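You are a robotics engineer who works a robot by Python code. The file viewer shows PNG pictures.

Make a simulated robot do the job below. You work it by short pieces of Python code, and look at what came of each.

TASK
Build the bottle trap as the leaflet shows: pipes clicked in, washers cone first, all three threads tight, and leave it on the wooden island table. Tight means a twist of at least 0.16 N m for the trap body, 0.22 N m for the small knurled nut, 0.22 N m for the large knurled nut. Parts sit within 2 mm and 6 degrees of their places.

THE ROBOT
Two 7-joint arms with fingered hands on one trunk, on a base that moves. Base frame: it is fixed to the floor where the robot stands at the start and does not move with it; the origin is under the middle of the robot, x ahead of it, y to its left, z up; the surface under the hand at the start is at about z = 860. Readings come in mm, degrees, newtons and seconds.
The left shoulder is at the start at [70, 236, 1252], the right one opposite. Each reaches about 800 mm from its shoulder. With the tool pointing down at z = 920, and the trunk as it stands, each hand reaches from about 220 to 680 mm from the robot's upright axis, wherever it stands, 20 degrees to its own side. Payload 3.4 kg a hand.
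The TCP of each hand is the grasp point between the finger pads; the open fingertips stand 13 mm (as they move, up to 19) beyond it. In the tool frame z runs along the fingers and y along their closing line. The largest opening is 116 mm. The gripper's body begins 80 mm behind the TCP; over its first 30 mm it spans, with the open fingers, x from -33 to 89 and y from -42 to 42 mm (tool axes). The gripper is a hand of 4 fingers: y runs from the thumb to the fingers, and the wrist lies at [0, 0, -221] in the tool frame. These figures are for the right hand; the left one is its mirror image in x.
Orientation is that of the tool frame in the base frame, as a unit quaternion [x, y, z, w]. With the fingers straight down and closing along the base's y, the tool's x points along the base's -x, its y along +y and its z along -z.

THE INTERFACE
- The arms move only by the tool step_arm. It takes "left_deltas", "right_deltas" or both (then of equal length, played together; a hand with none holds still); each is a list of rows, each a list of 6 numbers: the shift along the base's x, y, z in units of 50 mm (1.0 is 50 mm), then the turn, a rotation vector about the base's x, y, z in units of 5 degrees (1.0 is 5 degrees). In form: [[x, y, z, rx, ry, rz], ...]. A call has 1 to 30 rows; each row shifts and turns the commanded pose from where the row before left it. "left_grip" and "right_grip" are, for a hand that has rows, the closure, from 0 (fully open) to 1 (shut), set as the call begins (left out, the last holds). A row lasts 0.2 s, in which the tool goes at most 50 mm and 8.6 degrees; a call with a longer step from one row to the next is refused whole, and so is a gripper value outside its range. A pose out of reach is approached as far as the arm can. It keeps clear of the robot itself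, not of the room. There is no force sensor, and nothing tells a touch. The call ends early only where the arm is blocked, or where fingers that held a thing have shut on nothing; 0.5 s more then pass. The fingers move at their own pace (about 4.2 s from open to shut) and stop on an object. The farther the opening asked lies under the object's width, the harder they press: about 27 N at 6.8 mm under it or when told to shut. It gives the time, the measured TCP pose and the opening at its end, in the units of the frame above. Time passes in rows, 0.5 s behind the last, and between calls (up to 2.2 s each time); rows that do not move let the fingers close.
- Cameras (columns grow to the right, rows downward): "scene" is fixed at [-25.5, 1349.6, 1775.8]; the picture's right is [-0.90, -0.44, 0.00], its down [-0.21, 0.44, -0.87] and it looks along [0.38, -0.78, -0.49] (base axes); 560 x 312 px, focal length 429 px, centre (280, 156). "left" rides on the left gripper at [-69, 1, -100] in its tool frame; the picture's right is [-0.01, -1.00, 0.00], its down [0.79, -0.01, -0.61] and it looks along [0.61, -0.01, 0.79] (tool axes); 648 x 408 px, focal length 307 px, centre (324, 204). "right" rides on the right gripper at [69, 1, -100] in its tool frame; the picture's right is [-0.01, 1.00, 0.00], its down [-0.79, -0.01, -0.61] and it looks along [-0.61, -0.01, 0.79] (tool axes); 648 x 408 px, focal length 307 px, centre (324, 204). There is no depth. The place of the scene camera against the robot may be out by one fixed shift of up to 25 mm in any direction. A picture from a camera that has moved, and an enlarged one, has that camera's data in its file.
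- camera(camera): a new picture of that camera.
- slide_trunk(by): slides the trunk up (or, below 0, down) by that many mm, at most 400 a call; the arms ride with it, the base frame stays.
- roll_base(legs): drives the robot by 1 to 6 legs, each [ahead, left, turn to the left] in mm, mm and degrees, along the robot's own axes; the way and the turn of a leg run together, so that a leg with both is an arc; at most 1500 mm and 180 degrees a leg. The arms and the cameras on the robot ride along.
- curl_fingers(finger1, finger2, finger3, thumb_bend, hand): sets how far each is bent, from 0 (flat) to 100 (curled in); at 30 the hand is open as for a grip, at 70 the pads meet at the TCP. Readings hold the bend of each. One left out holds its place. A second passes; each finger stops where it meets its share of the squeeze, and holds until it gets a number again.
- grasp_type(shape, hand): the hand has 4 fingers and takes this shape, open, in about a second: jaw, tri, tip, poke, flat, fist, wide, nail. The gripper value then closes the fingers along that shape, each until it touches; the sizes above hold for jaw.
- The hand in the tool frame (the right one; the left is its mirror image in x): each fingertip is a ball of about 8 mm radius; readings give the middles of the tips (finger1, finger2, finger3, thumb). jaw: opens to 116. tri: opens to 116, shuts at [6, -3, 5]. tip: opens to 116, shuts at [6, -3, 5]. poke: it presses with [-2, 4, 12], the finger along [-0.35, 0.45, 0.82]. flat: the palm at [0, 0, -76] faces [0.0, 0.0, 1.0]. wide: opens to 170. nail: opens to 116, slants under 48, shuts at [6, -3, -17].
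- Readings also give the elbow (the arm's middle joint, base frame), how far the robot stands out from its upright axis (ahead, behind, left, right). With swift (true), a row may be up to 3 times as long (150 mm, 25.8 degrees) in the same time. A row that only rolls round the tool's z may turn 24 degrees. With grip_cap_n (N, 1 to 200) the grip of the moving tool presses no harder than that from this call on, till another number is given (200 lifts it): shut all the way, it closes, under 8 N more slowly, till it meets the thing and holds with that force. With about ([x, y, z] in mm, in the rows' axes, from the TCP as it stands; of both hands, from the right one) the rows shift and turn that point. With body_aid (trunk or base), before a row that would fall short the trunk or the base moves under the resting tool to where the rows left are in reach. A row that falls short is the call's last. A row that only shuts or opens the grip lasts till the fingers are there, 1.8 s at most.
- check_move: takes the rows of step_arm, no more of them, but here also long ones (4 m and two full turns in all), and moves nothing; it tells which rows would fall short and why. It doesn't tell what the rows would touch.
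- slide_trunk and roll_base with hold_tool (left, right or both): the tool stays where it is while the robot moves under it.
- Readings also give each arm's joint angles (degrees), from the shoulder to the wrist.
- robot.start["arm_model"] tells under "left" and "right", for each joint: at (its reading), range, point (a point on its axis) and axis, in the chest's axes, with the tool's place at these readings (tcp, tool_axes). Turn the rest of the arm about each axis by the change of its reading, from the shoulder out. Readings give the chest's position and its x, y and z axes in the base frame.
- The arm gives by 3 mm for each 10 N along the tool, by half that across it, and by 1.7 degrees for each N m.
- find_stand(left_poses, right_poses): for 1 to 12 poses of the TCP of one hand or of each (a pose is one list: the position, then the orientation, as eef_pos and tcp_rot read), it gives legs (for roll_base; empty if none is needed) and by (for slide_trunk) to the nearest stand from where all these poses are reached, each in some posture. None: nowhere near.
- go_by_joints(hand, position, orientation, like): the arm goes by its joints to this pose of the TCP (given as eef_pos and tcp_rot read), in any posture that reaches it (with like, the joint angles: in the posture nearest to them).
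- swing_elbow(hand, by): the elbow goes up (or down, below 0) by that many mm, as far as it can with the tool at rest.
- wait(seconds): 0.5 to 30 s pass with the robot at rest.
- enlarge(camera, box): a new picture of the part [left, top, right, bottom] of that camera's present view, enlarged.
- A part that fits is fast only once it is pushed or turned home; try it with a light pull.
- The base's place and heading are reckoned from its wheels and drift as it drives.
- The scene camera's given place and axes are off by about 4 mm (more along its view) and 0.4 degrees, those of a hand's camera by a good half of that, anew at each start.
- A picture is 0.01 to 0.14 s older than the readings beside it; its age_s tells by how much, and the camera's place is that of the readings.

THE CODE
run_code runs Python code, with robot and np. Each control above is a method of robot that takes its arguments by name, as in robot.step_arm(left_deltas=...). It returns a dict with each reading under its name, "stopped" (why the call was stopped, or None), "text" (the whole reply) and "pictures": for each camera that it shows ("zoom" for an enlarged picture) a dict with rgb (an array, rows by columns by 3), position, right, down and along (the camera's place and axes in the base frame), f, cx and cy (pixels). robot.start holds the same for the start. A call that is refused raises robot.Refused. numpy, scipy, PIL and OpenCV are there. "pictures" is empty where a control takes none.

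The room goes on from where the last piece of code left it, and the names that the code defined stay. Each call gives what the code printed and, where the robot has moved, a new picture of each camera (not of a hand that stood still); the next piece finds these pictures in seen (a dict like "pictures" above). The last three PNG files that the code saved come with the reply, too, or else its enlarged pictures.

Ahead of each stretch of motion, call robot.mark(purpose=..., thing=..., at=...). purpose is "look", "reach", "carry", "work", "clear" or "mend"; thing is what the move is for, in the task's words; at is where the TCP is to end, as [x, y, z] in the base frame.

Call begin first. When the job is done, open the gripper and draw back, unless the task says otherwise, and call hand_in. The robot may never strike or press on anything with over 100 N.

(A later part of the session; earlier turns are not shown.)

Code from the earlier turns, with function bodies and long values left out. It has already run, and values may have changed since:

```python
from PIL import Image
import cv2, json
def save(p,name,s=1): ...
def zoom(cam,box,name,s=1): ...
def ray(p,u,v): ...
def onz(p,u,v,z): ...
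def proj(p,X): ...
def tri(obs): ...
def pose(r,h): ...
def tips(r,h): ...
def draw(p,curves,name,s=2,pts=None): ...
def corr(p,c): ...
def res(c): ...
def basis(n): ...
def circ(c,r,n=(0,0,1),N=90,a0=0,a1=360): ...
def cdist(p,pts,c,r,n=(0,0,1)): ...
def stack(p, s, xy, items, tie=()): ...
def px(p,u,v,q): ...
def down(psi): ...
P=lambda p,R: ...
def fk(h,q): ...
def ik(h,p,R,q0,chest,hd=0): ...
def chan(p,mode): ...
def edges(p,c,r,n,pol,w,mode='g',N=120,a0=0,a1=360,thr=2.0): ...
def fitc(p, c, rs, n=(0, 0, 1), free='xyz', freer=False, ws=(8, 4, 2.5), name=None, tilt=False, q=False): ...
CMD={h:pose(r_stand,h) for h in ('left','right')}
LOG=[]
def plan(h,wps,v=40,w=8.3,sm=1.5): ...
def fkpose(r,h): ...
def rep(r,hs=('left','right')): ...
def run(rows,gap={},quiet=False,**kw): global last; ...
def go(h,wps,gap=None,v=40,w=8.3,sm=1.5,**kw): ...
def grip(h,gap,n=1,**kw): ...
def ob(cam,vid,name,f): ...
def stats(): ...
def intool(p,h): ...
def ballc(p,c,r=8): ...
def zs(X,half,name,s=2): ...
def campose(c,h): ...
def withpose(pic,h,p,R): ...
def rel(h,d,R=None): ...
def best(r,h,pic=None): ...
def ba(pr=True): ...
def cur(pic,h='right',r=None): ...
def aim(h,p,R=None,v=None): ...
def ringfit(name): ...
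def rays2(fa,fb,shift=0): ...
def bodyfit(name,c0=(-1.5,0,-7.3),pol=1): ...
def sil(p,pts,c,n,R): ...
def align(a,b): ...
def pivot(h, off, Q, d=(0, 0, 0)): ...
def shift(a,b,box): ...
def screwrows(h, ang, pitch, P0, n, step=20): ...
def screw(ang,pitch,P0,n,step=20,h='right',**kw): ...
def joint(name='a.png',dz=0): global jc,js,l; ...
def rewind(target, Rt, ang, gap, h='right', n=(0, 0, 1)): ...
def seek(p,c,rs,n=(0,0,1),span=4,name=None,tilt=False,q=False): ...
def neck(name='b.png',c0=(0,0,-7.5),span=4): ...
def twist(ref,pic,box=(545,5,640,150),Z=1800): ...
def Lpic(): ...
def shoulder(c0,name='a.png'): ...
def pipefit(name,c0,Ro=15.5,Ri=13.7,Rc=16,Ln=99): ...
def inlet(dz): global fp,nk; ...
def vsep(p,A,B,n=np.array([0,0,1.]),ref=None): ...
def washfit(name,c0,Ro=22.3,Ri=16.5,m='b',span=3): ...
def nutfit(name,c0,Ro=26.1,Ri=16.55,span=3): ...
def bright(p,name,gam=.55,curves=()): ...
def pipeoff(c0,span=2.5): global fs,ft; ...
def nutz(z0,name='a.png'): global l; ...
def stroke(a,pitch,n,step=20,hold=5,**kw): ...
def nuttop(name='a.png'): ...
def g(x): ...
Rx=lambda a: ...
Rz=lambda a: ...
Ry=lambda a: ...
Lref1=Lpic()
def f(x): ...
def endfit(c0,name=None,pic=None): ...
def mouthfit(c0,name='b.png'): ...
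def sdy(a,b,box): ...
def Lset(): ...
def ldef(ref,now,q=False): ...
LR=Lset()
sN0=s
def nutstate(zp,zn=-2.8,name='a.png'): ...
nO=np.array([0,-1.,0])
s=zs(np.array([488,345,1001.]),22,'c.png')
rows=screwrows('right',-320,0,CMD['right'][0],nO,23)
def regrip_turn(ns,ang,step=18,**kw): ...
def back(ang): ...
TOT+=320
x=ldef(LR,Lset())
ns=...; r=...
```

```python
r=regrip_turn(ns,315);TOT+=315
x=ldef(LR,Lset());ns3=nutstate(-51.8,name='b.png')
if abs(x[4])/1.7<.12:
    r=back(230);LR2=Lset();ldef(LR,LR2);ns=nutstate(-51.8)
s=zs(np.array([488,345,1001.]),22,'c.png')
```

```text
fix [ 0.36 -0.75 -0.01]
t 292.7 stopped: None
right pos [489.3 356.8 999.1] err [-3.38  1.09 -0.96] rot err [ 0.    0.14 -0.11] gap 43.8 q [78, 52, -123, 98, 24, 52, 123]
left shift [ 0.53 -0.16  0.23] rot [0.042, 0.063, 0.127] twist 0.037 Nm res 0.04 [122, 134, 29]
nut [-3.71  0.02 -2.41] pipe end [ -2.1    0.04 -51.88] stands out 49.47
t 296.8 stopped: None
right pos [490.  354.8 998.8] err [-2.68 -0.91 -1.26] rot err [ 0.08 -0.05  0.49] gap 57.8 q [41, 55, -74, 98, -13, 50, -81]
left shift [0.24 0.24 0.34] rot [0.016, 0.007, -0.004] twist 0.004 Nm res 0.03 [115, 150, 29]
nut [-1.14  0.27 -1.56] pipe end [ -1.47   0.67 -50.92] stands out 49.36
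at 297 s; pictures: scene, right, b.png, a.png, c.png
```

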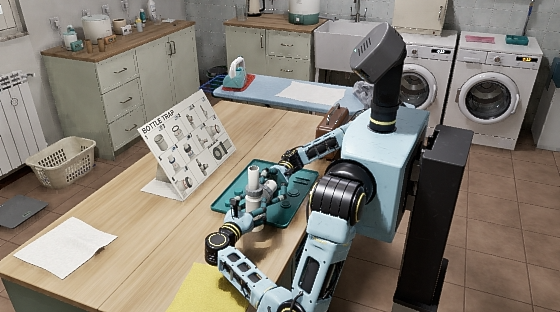

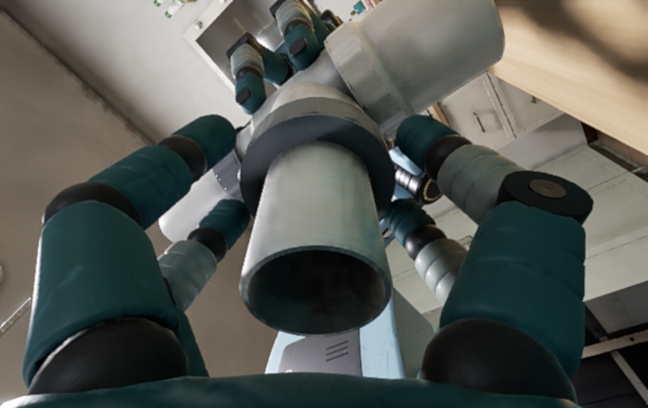

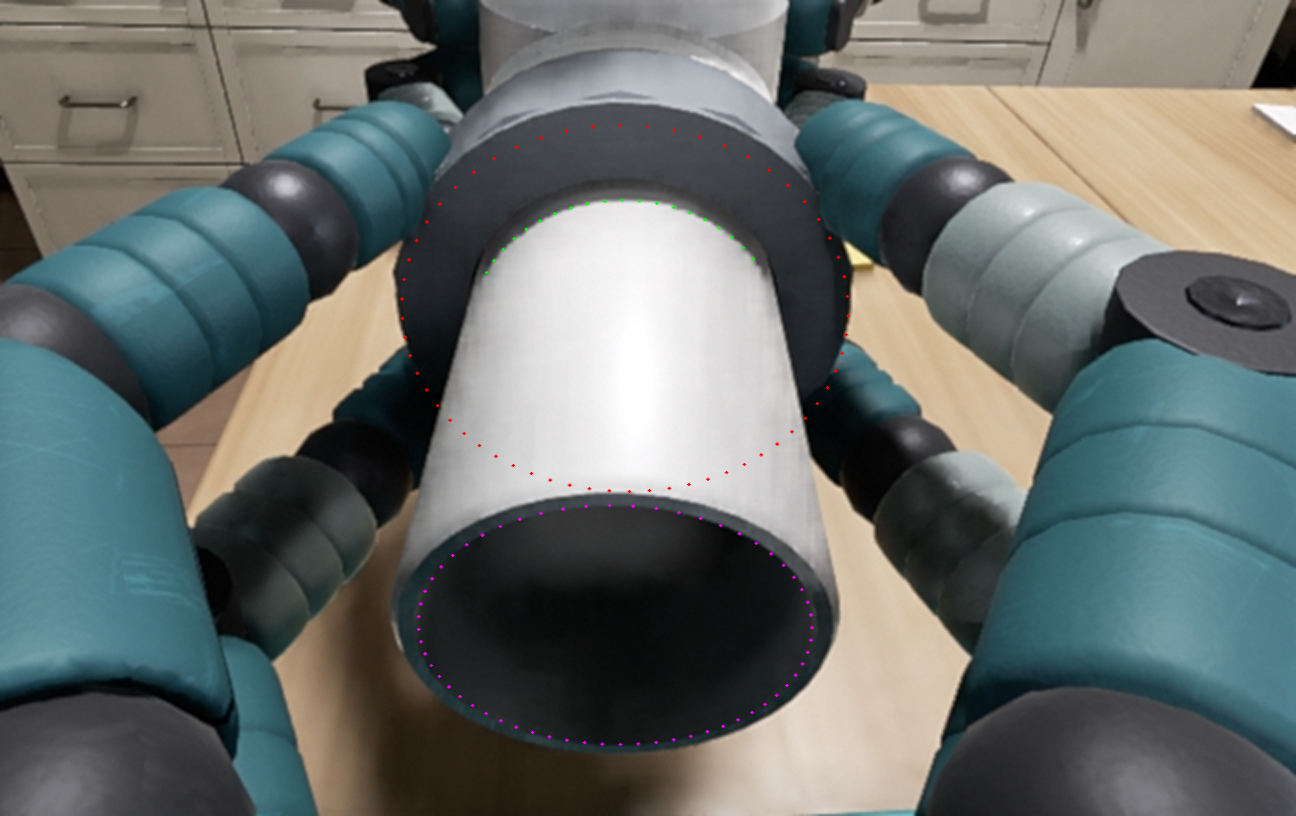

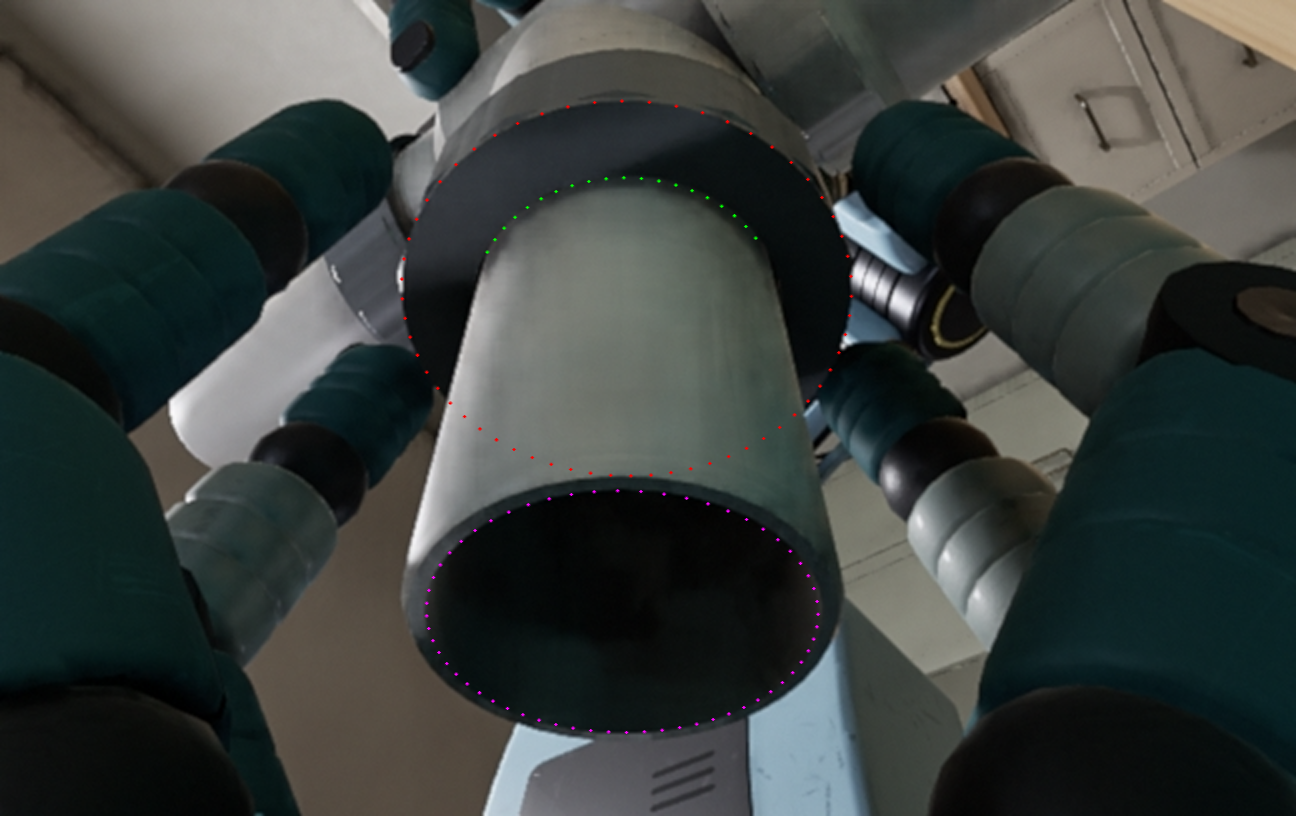

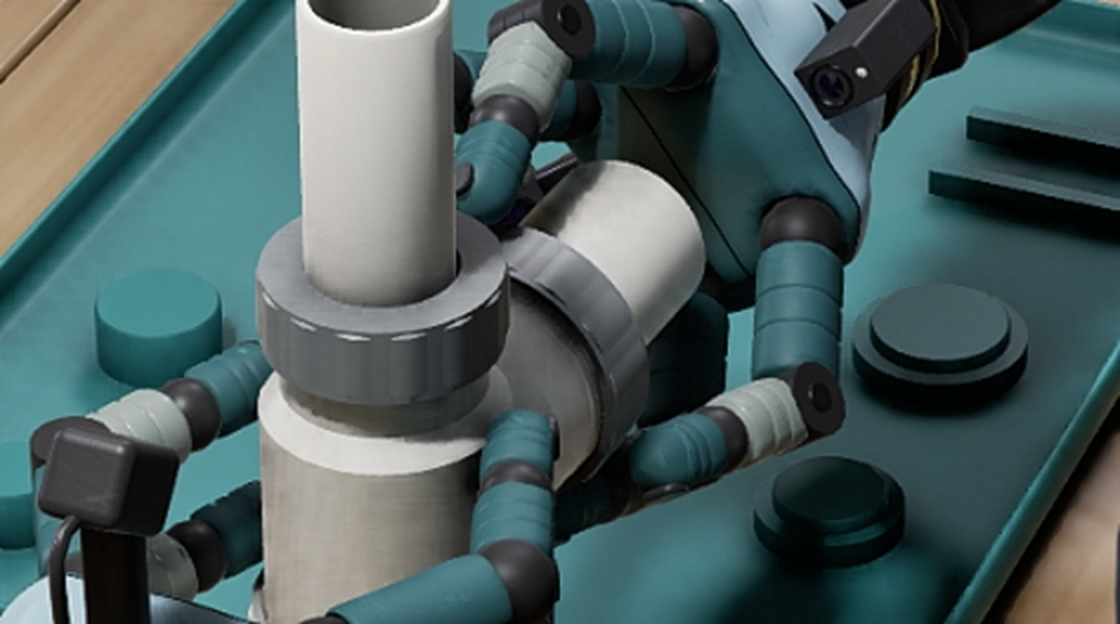

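```python
Lref2=Lpic()
ns[0]['c']=np.array([-0.7,0.27,-2.0])
r=regrip_turn(ns,118,step=14,grip_cap_n=18);TOT+=118
x=ldef(LR2,Lset());print(TOT)
while x[4]/1.7<.10 and TOT<1135:
    r=screw(10,2.5,CMD['right'][0].copy(),nO,5,quiet=True);TOT+=10
    x=ldef(LR2,Lset());print(TOT)
rep(r);ns4=nutstate(-52.5)
lp=Lpic();print(shift(Lref2,lp,(520,40,760,240)),shift(Lref2,lp,(520,500,760,720)))
```

```text
fix [-0.24  0.6  -0.32]
t 301.4 stopped: None
right pos [489.4 357.4 999.2] err [-3.03  0.27 -0.54] rot err [ 0.35  0.35 -0.09] gap 42.5 q [61, 56, -100, 99, 7, 49, 23]
left shift [0.21 0.28 0.03] rot [-0.093, 0.091, 0.529] twist 0.054 Nm res 0.05 [118, 112, 29]
1073
left shift [-0.1   0.22 -0.21] rot [0.004, 0.211, 0.473] twist 0.124 Nm res 0.05 [118, 118, 29]
1083
t 302.7 stopped: None
left pos [ 488.7  423.7 1001.9] err [-1.01 -1.29  1.4 ] rot err [-0.06  0.17  0.31] gap 47.4 q [-1, 24, -16, 104, 110, -65, 6]
right pos [487. 356. 999.] err [-5.43 -1.2  -0.74] rot err [ 0.33 -0.19 -0.04] gap 42.5 q [62, 56, -102, 98, 9, 49, 31]
nut [-1.2   0.13 -2.11] pipe end [ -2.09   0.2  -52.25] stands out 50.14
[-1.29  1.05  0.95] [-0.01 -0.34  0.96]
at 303 s; pictures: scene, right, left, a.png
```

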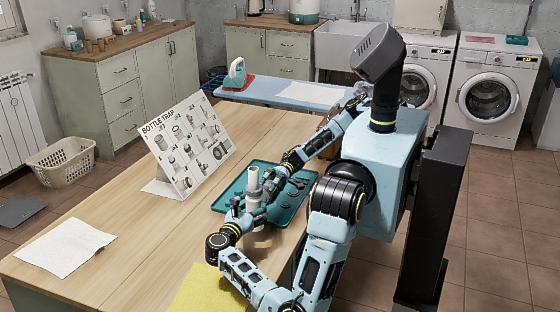

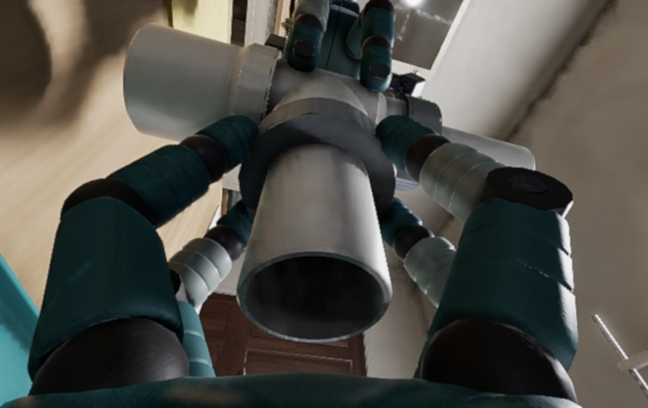

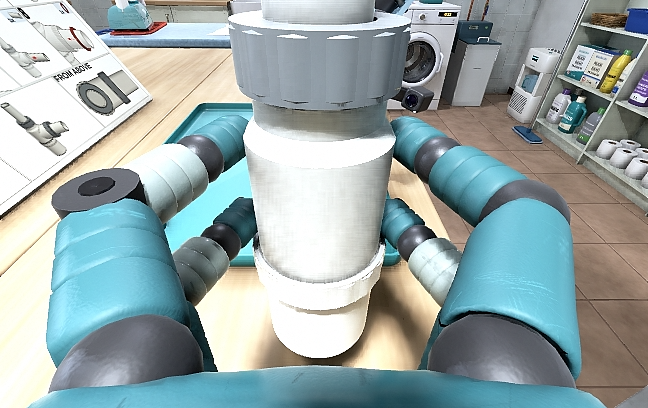

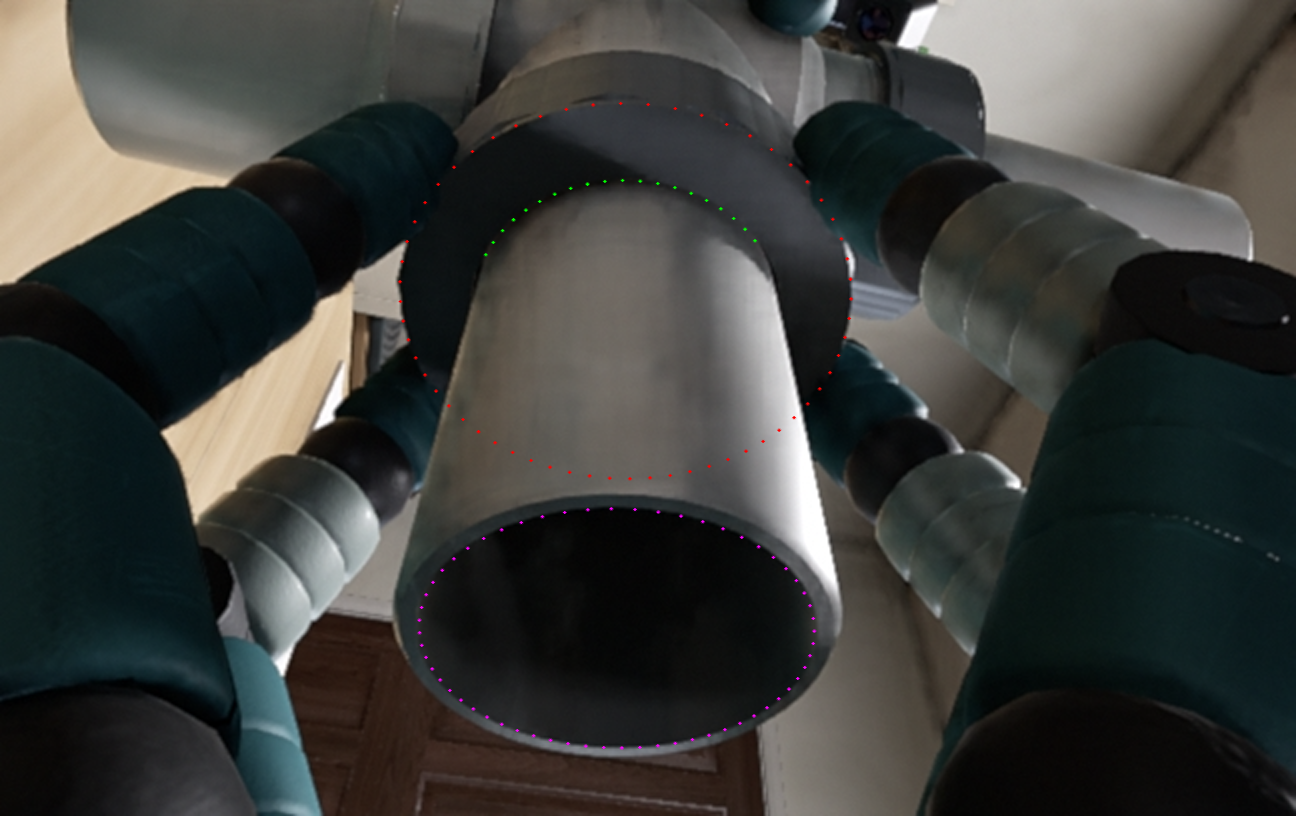

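```python
for i in range(4):
    a=8 if x[4]/1.7<.25 else 5
    rows=screwrows('right',a,2.5,CMD['right'][0].copy(),nO,4)
    if i==0: rows[0][0]-=.5/50
    r=run({'right':rows},quiet=True);TOT+=a
    x=ldef(LR2,Lset());print(TOT)
    if x[4]/1.7>.36: break
rep(r);ns5=nutstate(-52.5)
lp=Lpic();print(shift(Lref2,lp,(520,40,760,240)),shift(Lref2,lp,(520,500,760,720)))
```

```text
left shift [-0.15  0.25 -0.22] rot [-0.01, 0.319, 0.483] twist 0.188 Nm res 0.05 [103, 115, 29]
1091
left shift [ 0.09  0.39 -0.21] rot [0.007, 0.524, 0.533] twist 0.308 Nm res 0.06 [108, 128, 29]
1099
left shift [0.01 0.04 0.1 ] rot [0.18, 0.173, 0.266] twist 0.102 Nm res 0.04 [104, 132, 29]
1104
left shift [ 0.38  0.31 -0.34] rot [0.33, 0.376, 0.343] twist 0.221 Nm res 0.05 [102, 129, 29]
1112
t 308.1 stopped: None
left pos [ 488.6  423.6 1001.7] err [-1.11 -1.39  1.2 ] rot err [0.22 0.35 0.02] gap 47.1 q [-1, 24, -16, 104, 110, -65, 7]
right pos [489.9 355.8 998.8] err [-2.03 -1.6  -0.94] rot err [ 0.4  -0.68 -0.05] gap 42.6 q [67, 55, -107, 98, 13, 50, 57]
nut [-1.22  0.07 -2.39] pipe end [ -2.19  -0.02 -52.54] stands out 50.15
[-7.68  0.26  0.86] [ 2.02 -0.07  0.94]
at 308 s; pictures: scene, right, left, a.png
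```

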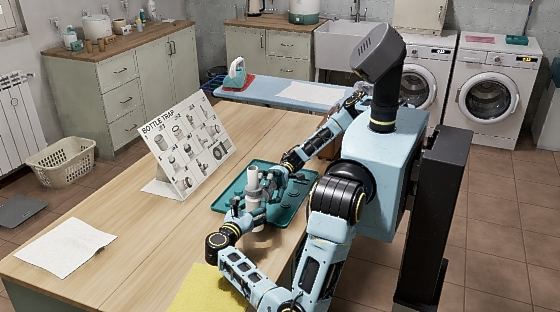

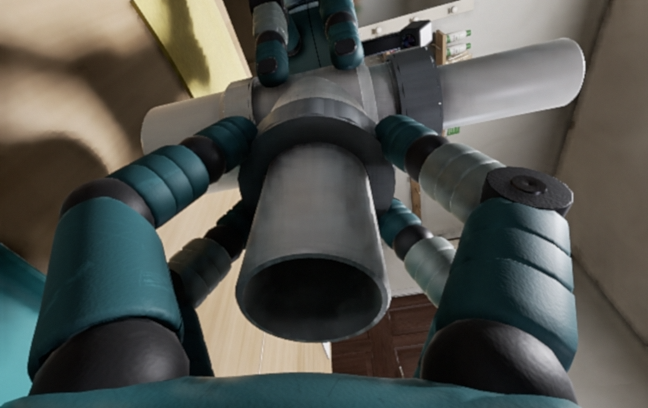

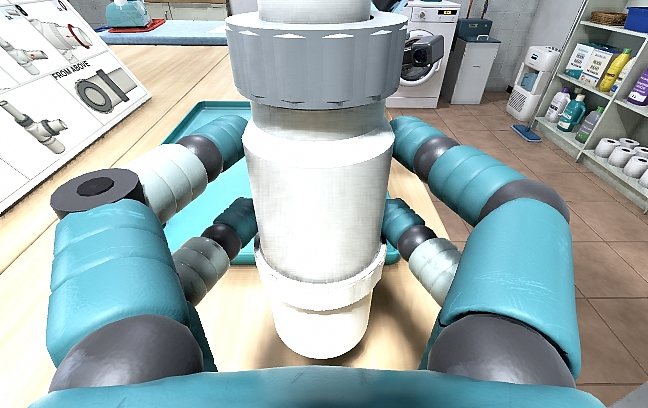

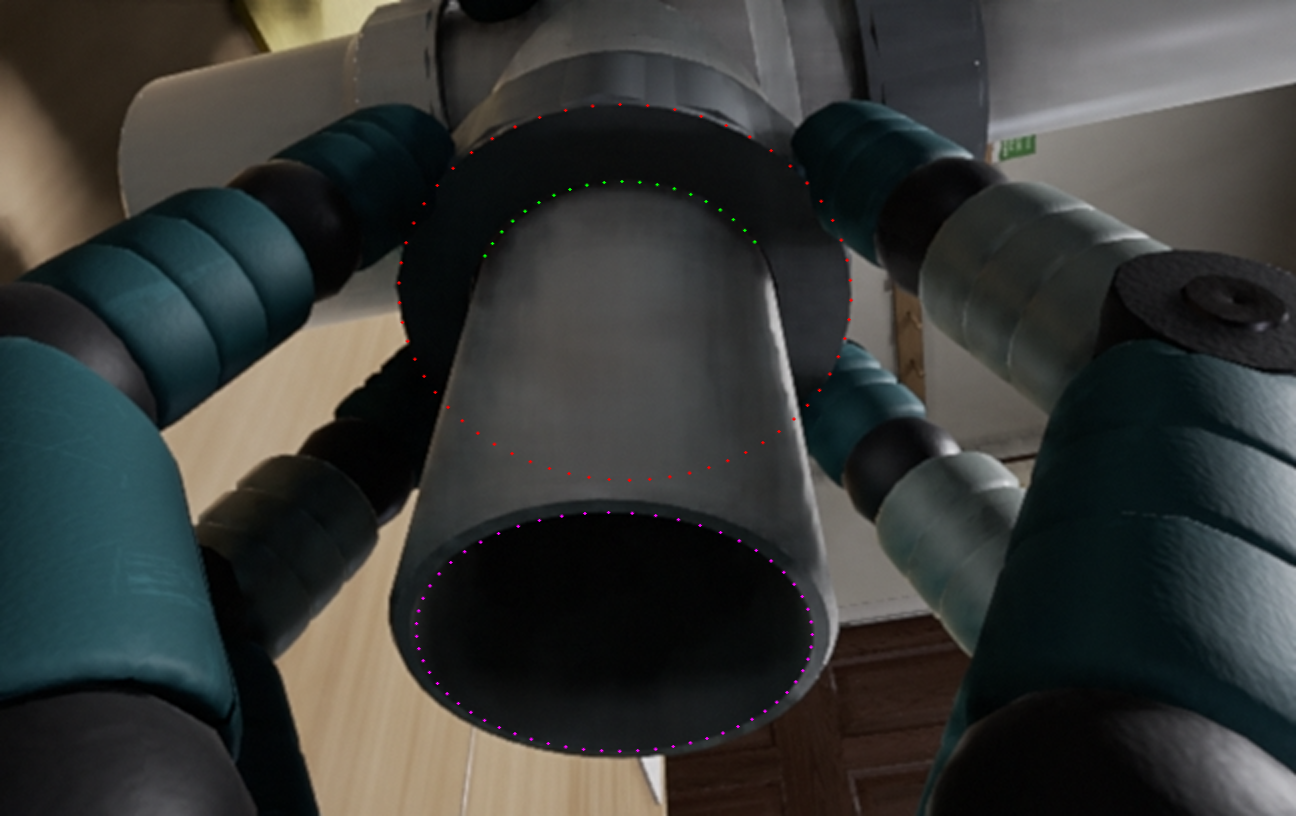

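```python
def crop(p,box,g=.5,s=4):
    a=(255*(p['rgb'][box[1]:box[3],box[0]:box[2]]/255.)**g).astype(np.uint8);return cv2.resize(a,None,fx=s,fy=s,interpolation=cv2.INTER_CUBIC)
Image.fromarray(np.vstack([crop(q[0]['p'],(160,10,470,110)) for q in (ns,ns4,ns5)])).save('a.png')
Image.fromarray(np.hstack([crop(q,(170,0,470,380),1.3,2.4) for q in (Lref2,lp)])).save('b.png')
for c,rr_ in LOG[-8:]:
    print(rr_['time'],rr_['left_finger_gap'],rr_['left_fingertips'],[np.degrees((pose(rr_,h)[1]*c[h][1].inv()).as_rotvec()).round(2) for h in ('left','right')])
s=zs(np.array([488,380,1001.]),26,'c.png')
```

```text
292.7 47.5 [[-19.1, 31.2, 3.8], [19.6, 32.1, 4.0], [18.9, -30.7, 4.1], [-18.8, -30.3, 3.6]] [array([-0.11, -0.  , -0.21]), array([ 0.  ,  0.14, -0.11])]
296.8 47.8 [[-19.1, 31.2, 3.8], [19.6, 32.1, 4.0], [18.9, -30.7, 4.1], [-17.2, -31.6, 4.2]] [array([-0.06, -0.06, -0.38]), array([ 0.08, -0.05,  0.49])]
301.4 47.4 [[-18.7, 32.3, 3.9], [19.6, 32.1, 4.0], [18.9, -30.7, 4.1], [-17.2, -31.6, 4.2]] [array([-0.17,  0.05,  0.31]), array([ 0.35,  0.35, -0.09])]
302.7 47.4 [[-18.7, 32.3, 3.9], [19.6, 32.1, 4.0], [18.9, -30.7, 4.1], [-17.2, -31.6, 4.2]] [array([-0.06,  0.17,  0.31]), array([ 0.33, -0.19, -0.04])]
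303.9 47.4 [[-18.7, 32.3, 3.9], [19.6, 32.1, 4.0], [18.9, -30.7, 4.1], [-17.2, -31.6, 4.2]] [array([-0.07,  0.28,  0.2 ]), array([ 0.24, -0.06,  0.1 ])]
305.2 47.5 [[-18.7, 32.3, 3.9], [19.6, 32.1, 4.0], [18.9, -30.7, 4.1], [-17.2, -31.6, 4.2]] [array([-0.08,  0.63,  0.31]), array([ 0.32, -0.68, -0.  ])]
306.8 47.5 [[-18.7, 32.3, 3.9], [19.4, 31.3, 4.4], [18.9, -30.7, 4.1], [-18.3, -31.1, 3.9]] [array([ 0.11,  0.12, -0.09]), array([ 0.4 , -0.81, -0.02])]
308.1 47.1 [[-18.7, 32.3, 3.9], [19.4, 31.3, 4.4], [18.9, -30.7, 4.1], [-18.3, -31.1, 3.9]] [array([0.22, 0.35, 0.02]), array([ 0.4 , -0.68, -0.05])]
at 308 s; pictures: a.png, b.png, c.png
```

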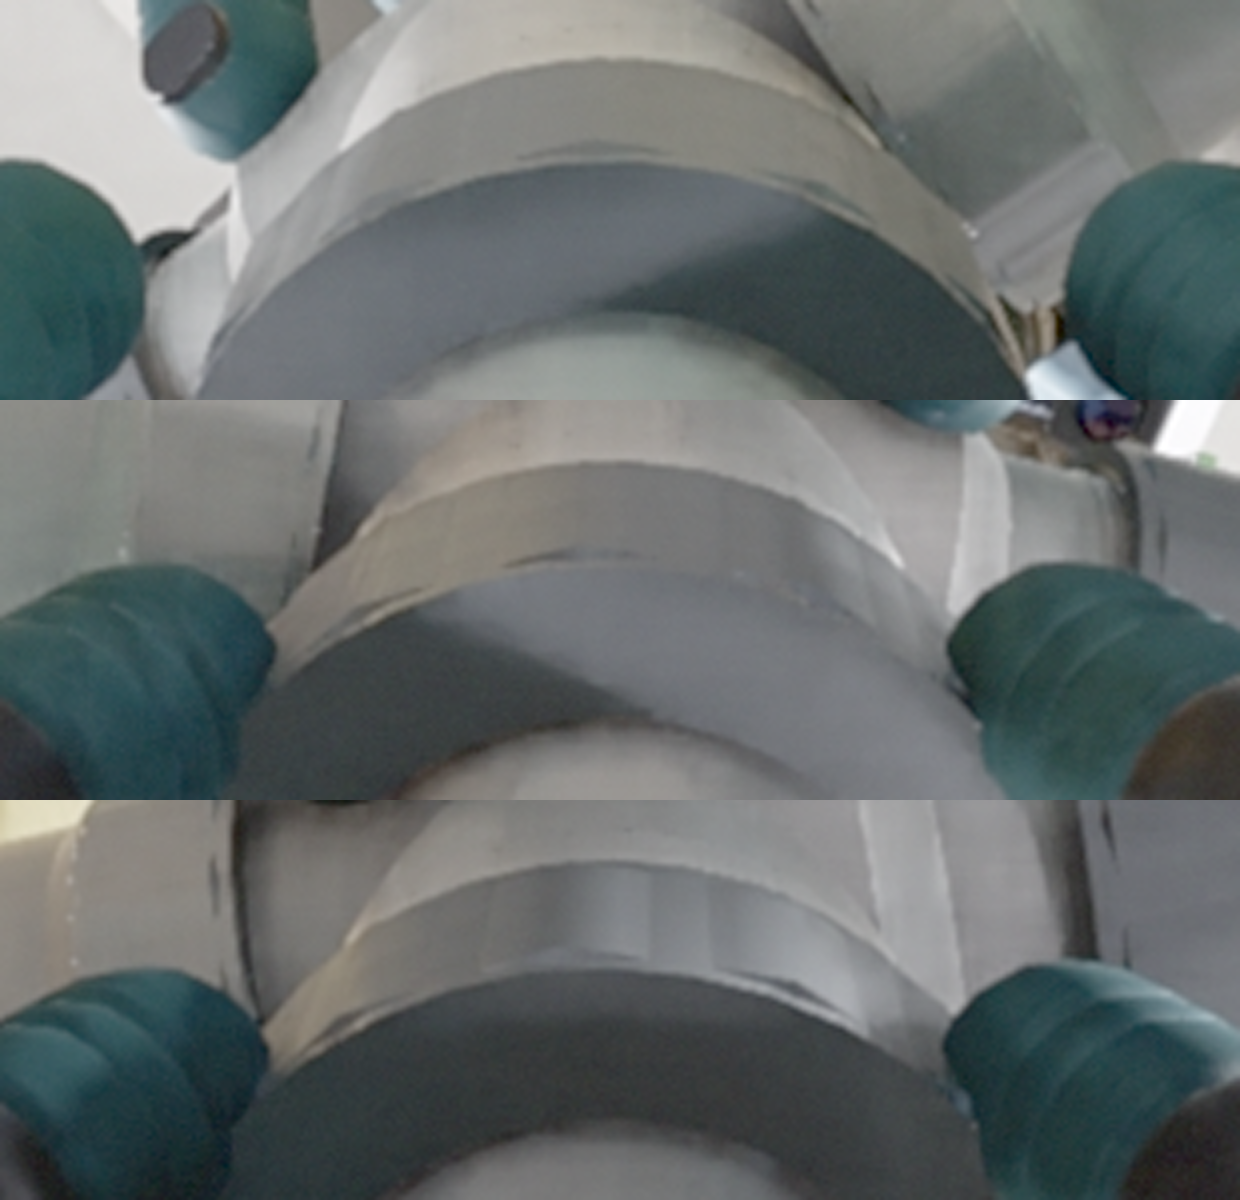

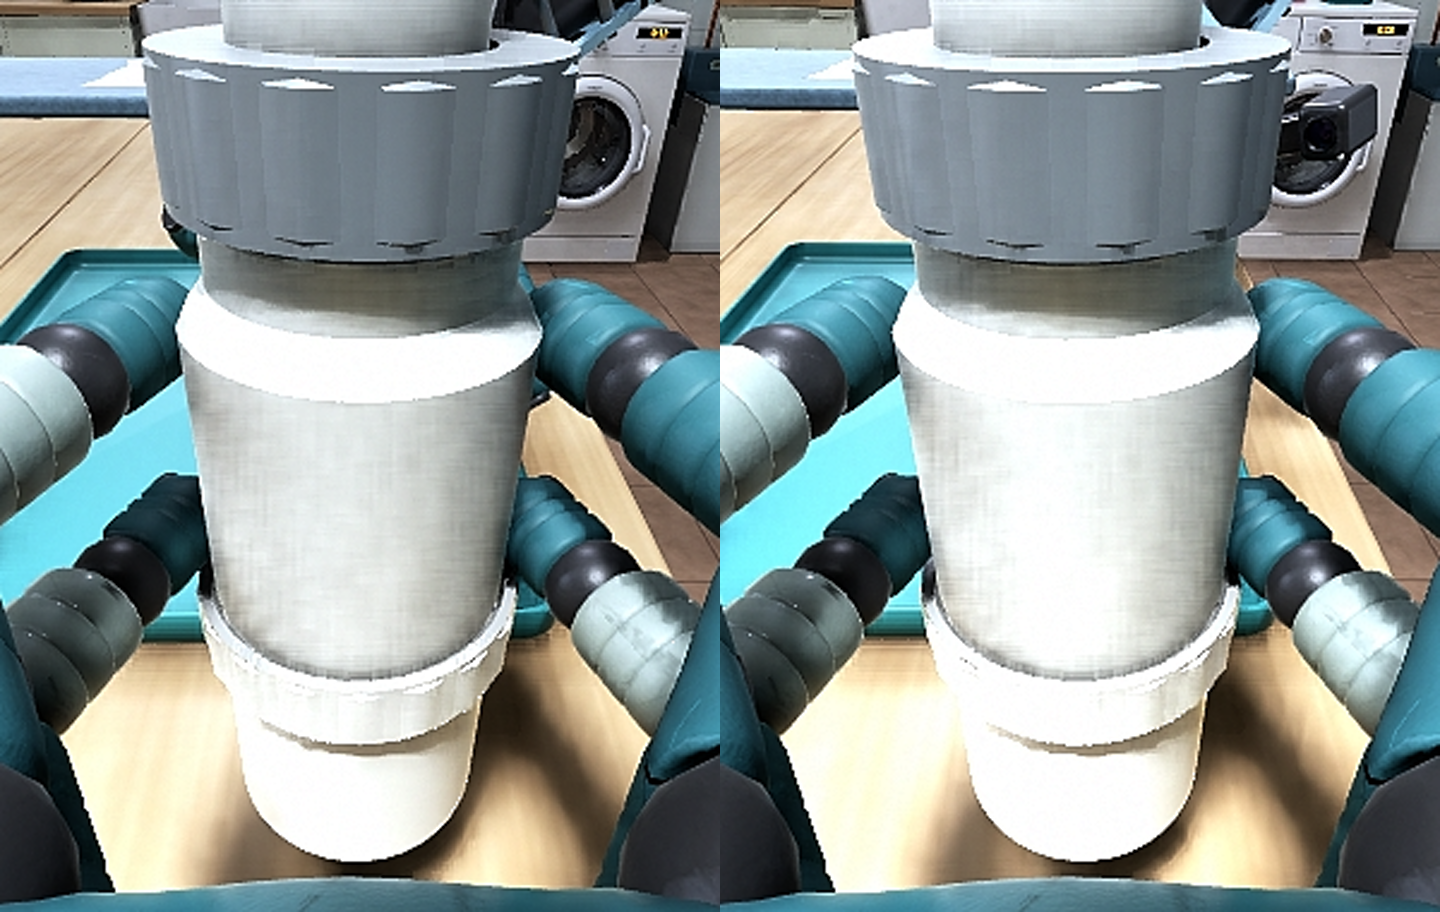

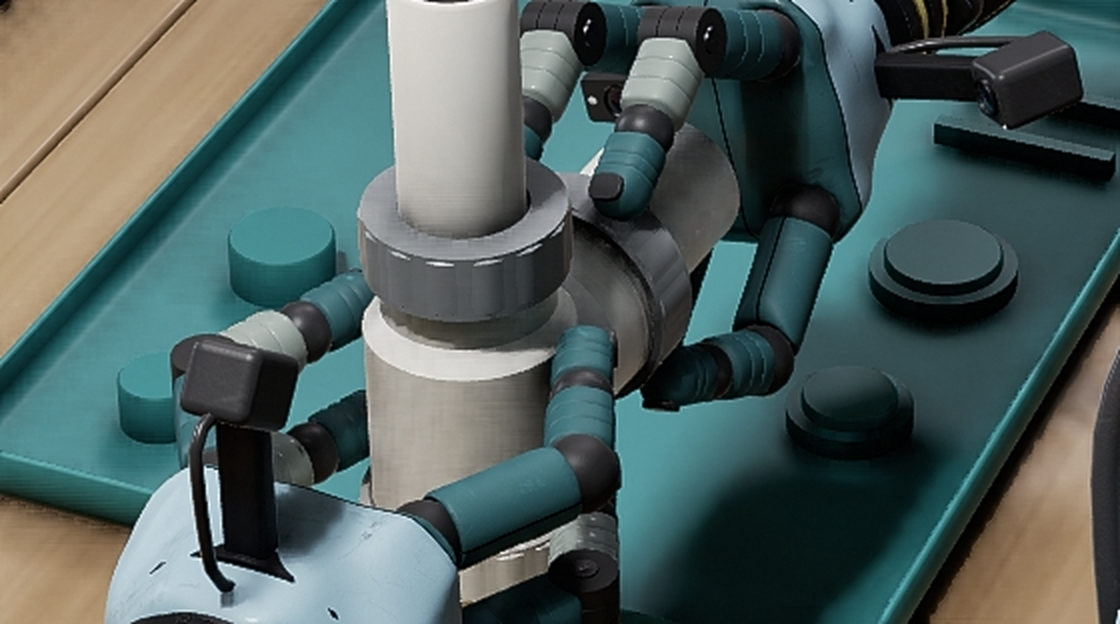

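```python
LR3=Lset();Lref3=Lpic();Rref3=robot.camera(camera='right')['pictures']['right'];sT=s
robot.mark(purpose='clear',thing='large knurled nut',at=[489,270,1000])
r=grip('right',60)
rep(r,('left',))
now=Lset();ldef(LR3,now);ldef(LR2,now)
lp=Lpic();print(shift(Lref2,lp,(520,40,760,240)),shift(Lref2,lp,(520,500,760,720)))
ns6=nutstate(-52.5)
rp=robot.camera(camera='right')['pictures']['right']
Image.fromarray(np.vstack([crop(q[0]['p'],(160,10,470,110)) for q in (ns5,ns6)])).save('a.png')
Image.fromarray(np.vstack([crop(q,(0,0,648,408),.6,1.5) for q in (Rref3,rp)])).save('b.png')
s=zs(np.array([488,380,1001.]),26,'c.png')
```

```text
t 309.5 stopped: None
right pos [490.  356.3 998.5] err [-1.93 -1.1  -1.24] rot err [ 0.23  0.06 -0.11] gap 60.1 q [67, 55, -108, 99, 13, 49, 58]
t 309.5 stopped: None
left pos [ 488.2  423.  1002.3] err [-1.51 -1.99  1.8 ] rot err [ 0.29 -0.16 -0.15] gap 47.7 q [-1, 24, -16, 104, 110, -65, 6]
left shift [-0.25 -0.65  0.52] rot [-0.009, -0.502, -0.162] twist -0.296 Nm res 0.06 [111, 129, 30]
left shift [ 0.22 -0.39  0.18] rot [0.324, -0.123, 0.178] twist -0.073 Nm res 0.05 [96, 119, 29]
[-1.74 -0.02  0.98] [0.26 0.11 0.97]
nut [-0.08  0.5  -3.63] pipe end [ -2.62  -3.12 -53.1 ] stands out 49.47
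at 310 s; pictures: scene, right, left, a.png, b.png, c.png
```

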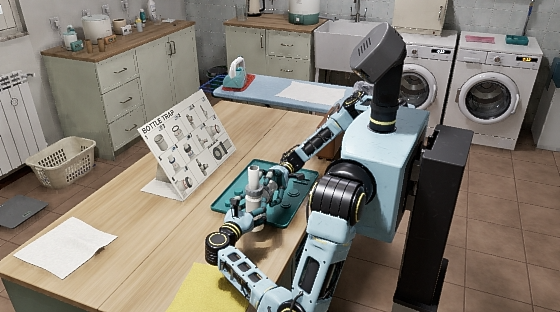

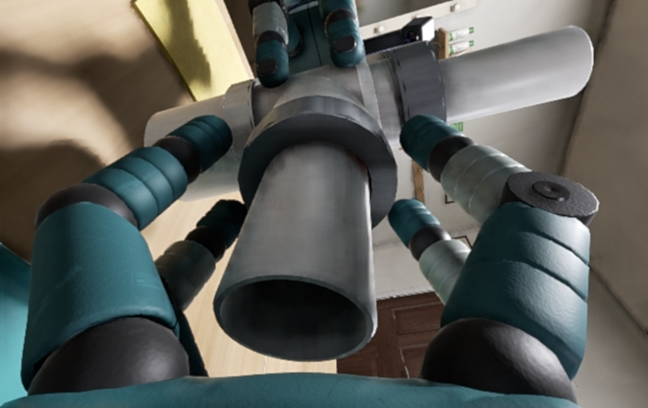

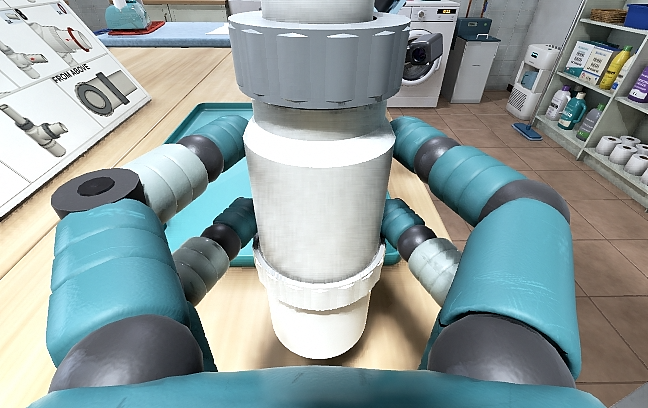

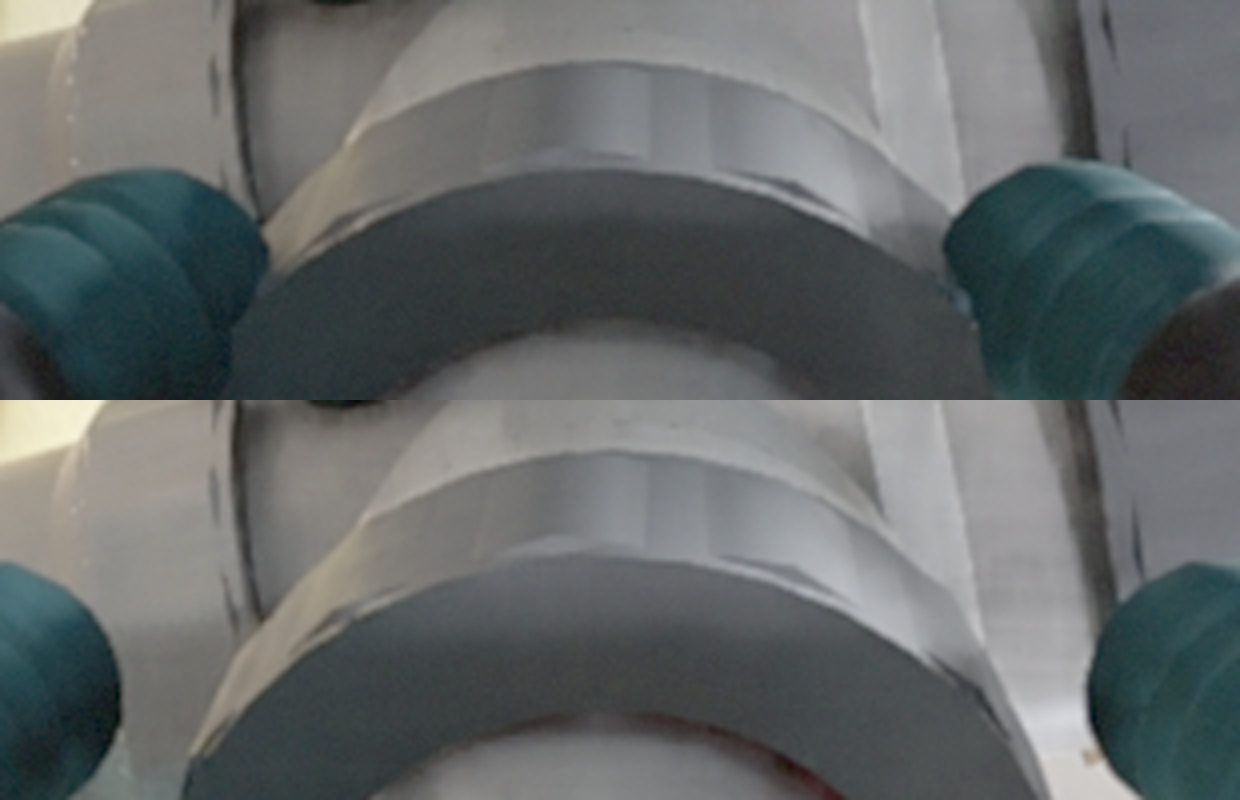

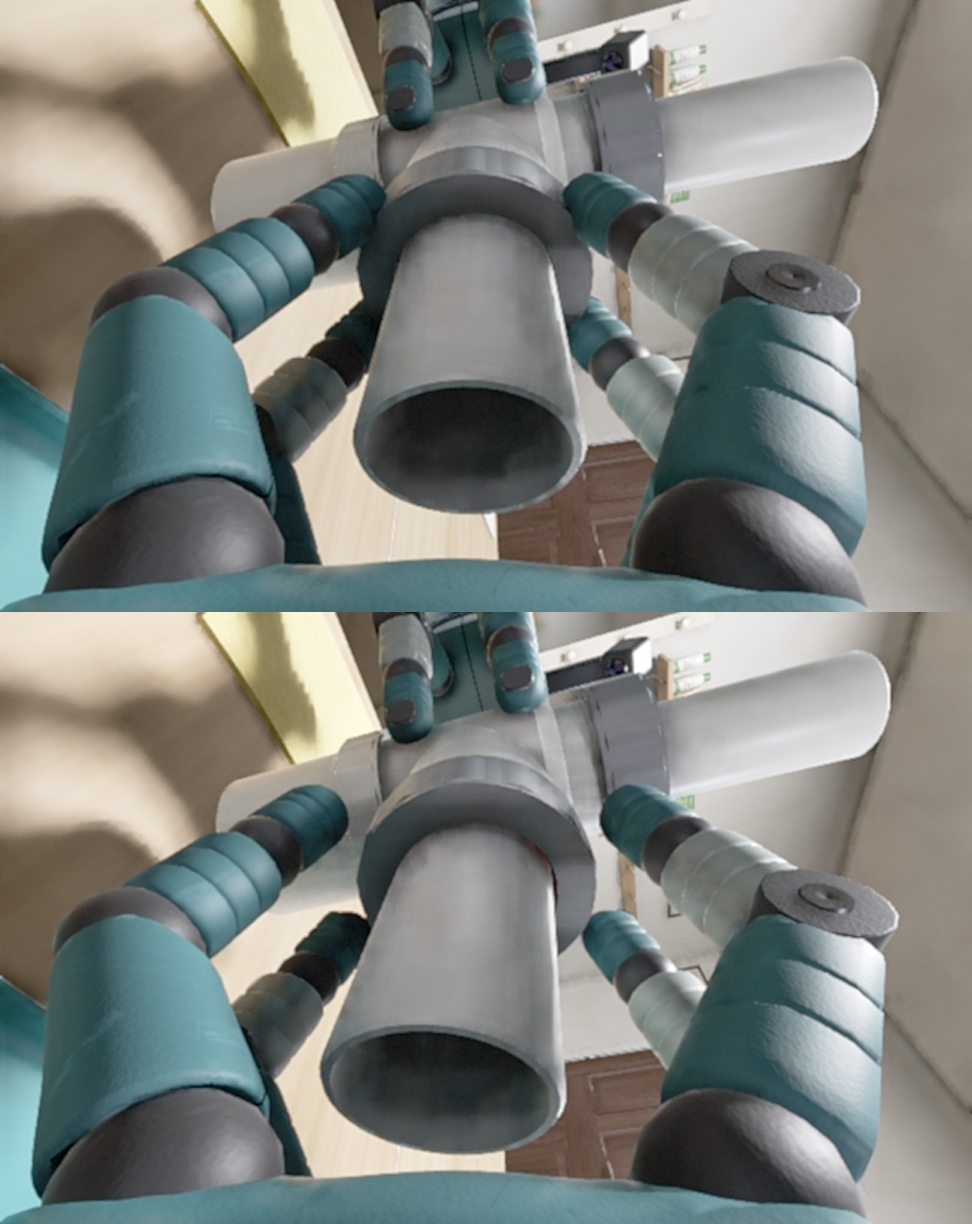

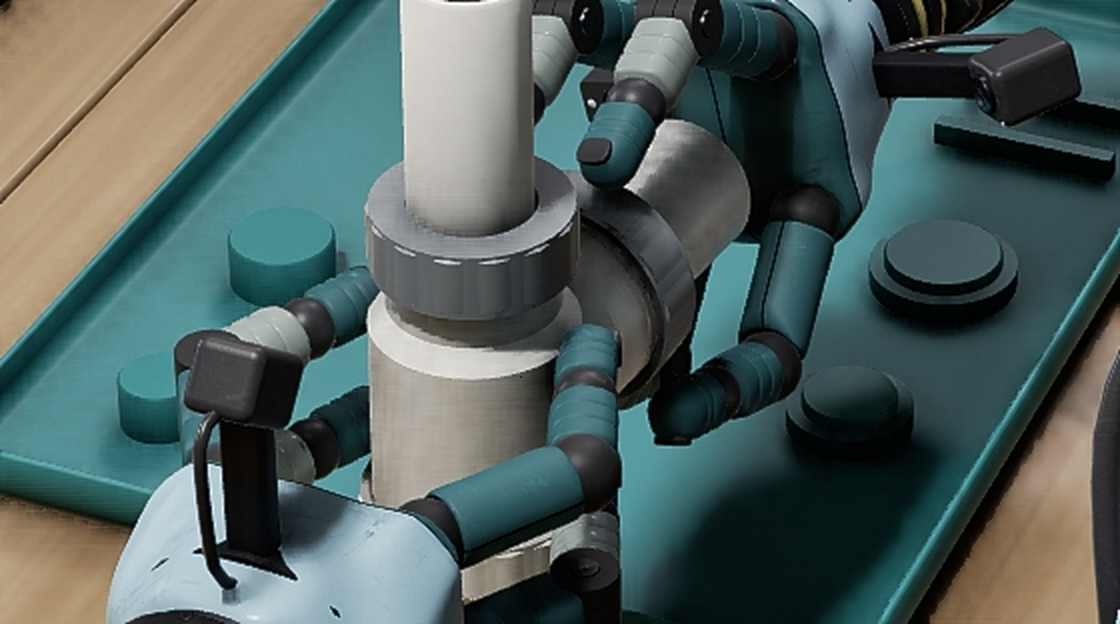

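```python
ns7=nutstate(-53,-3.5)
v=ns7[0]['p'];bright(v,'a.png',.55)
v2=intool(zoom('right',[220,90,420,216],'b.png',2),'right');bright(v2,'b.png',.5)
s=zs(np.array([488,340,1001.]),14,'c.png')
```

```text
nut [-0.08  0.5  -3.64] pipe end [ -2.84  -3.13 -52.86] stands out 49.21
at 310 s; pictures: a.png, b.png, c.png
```

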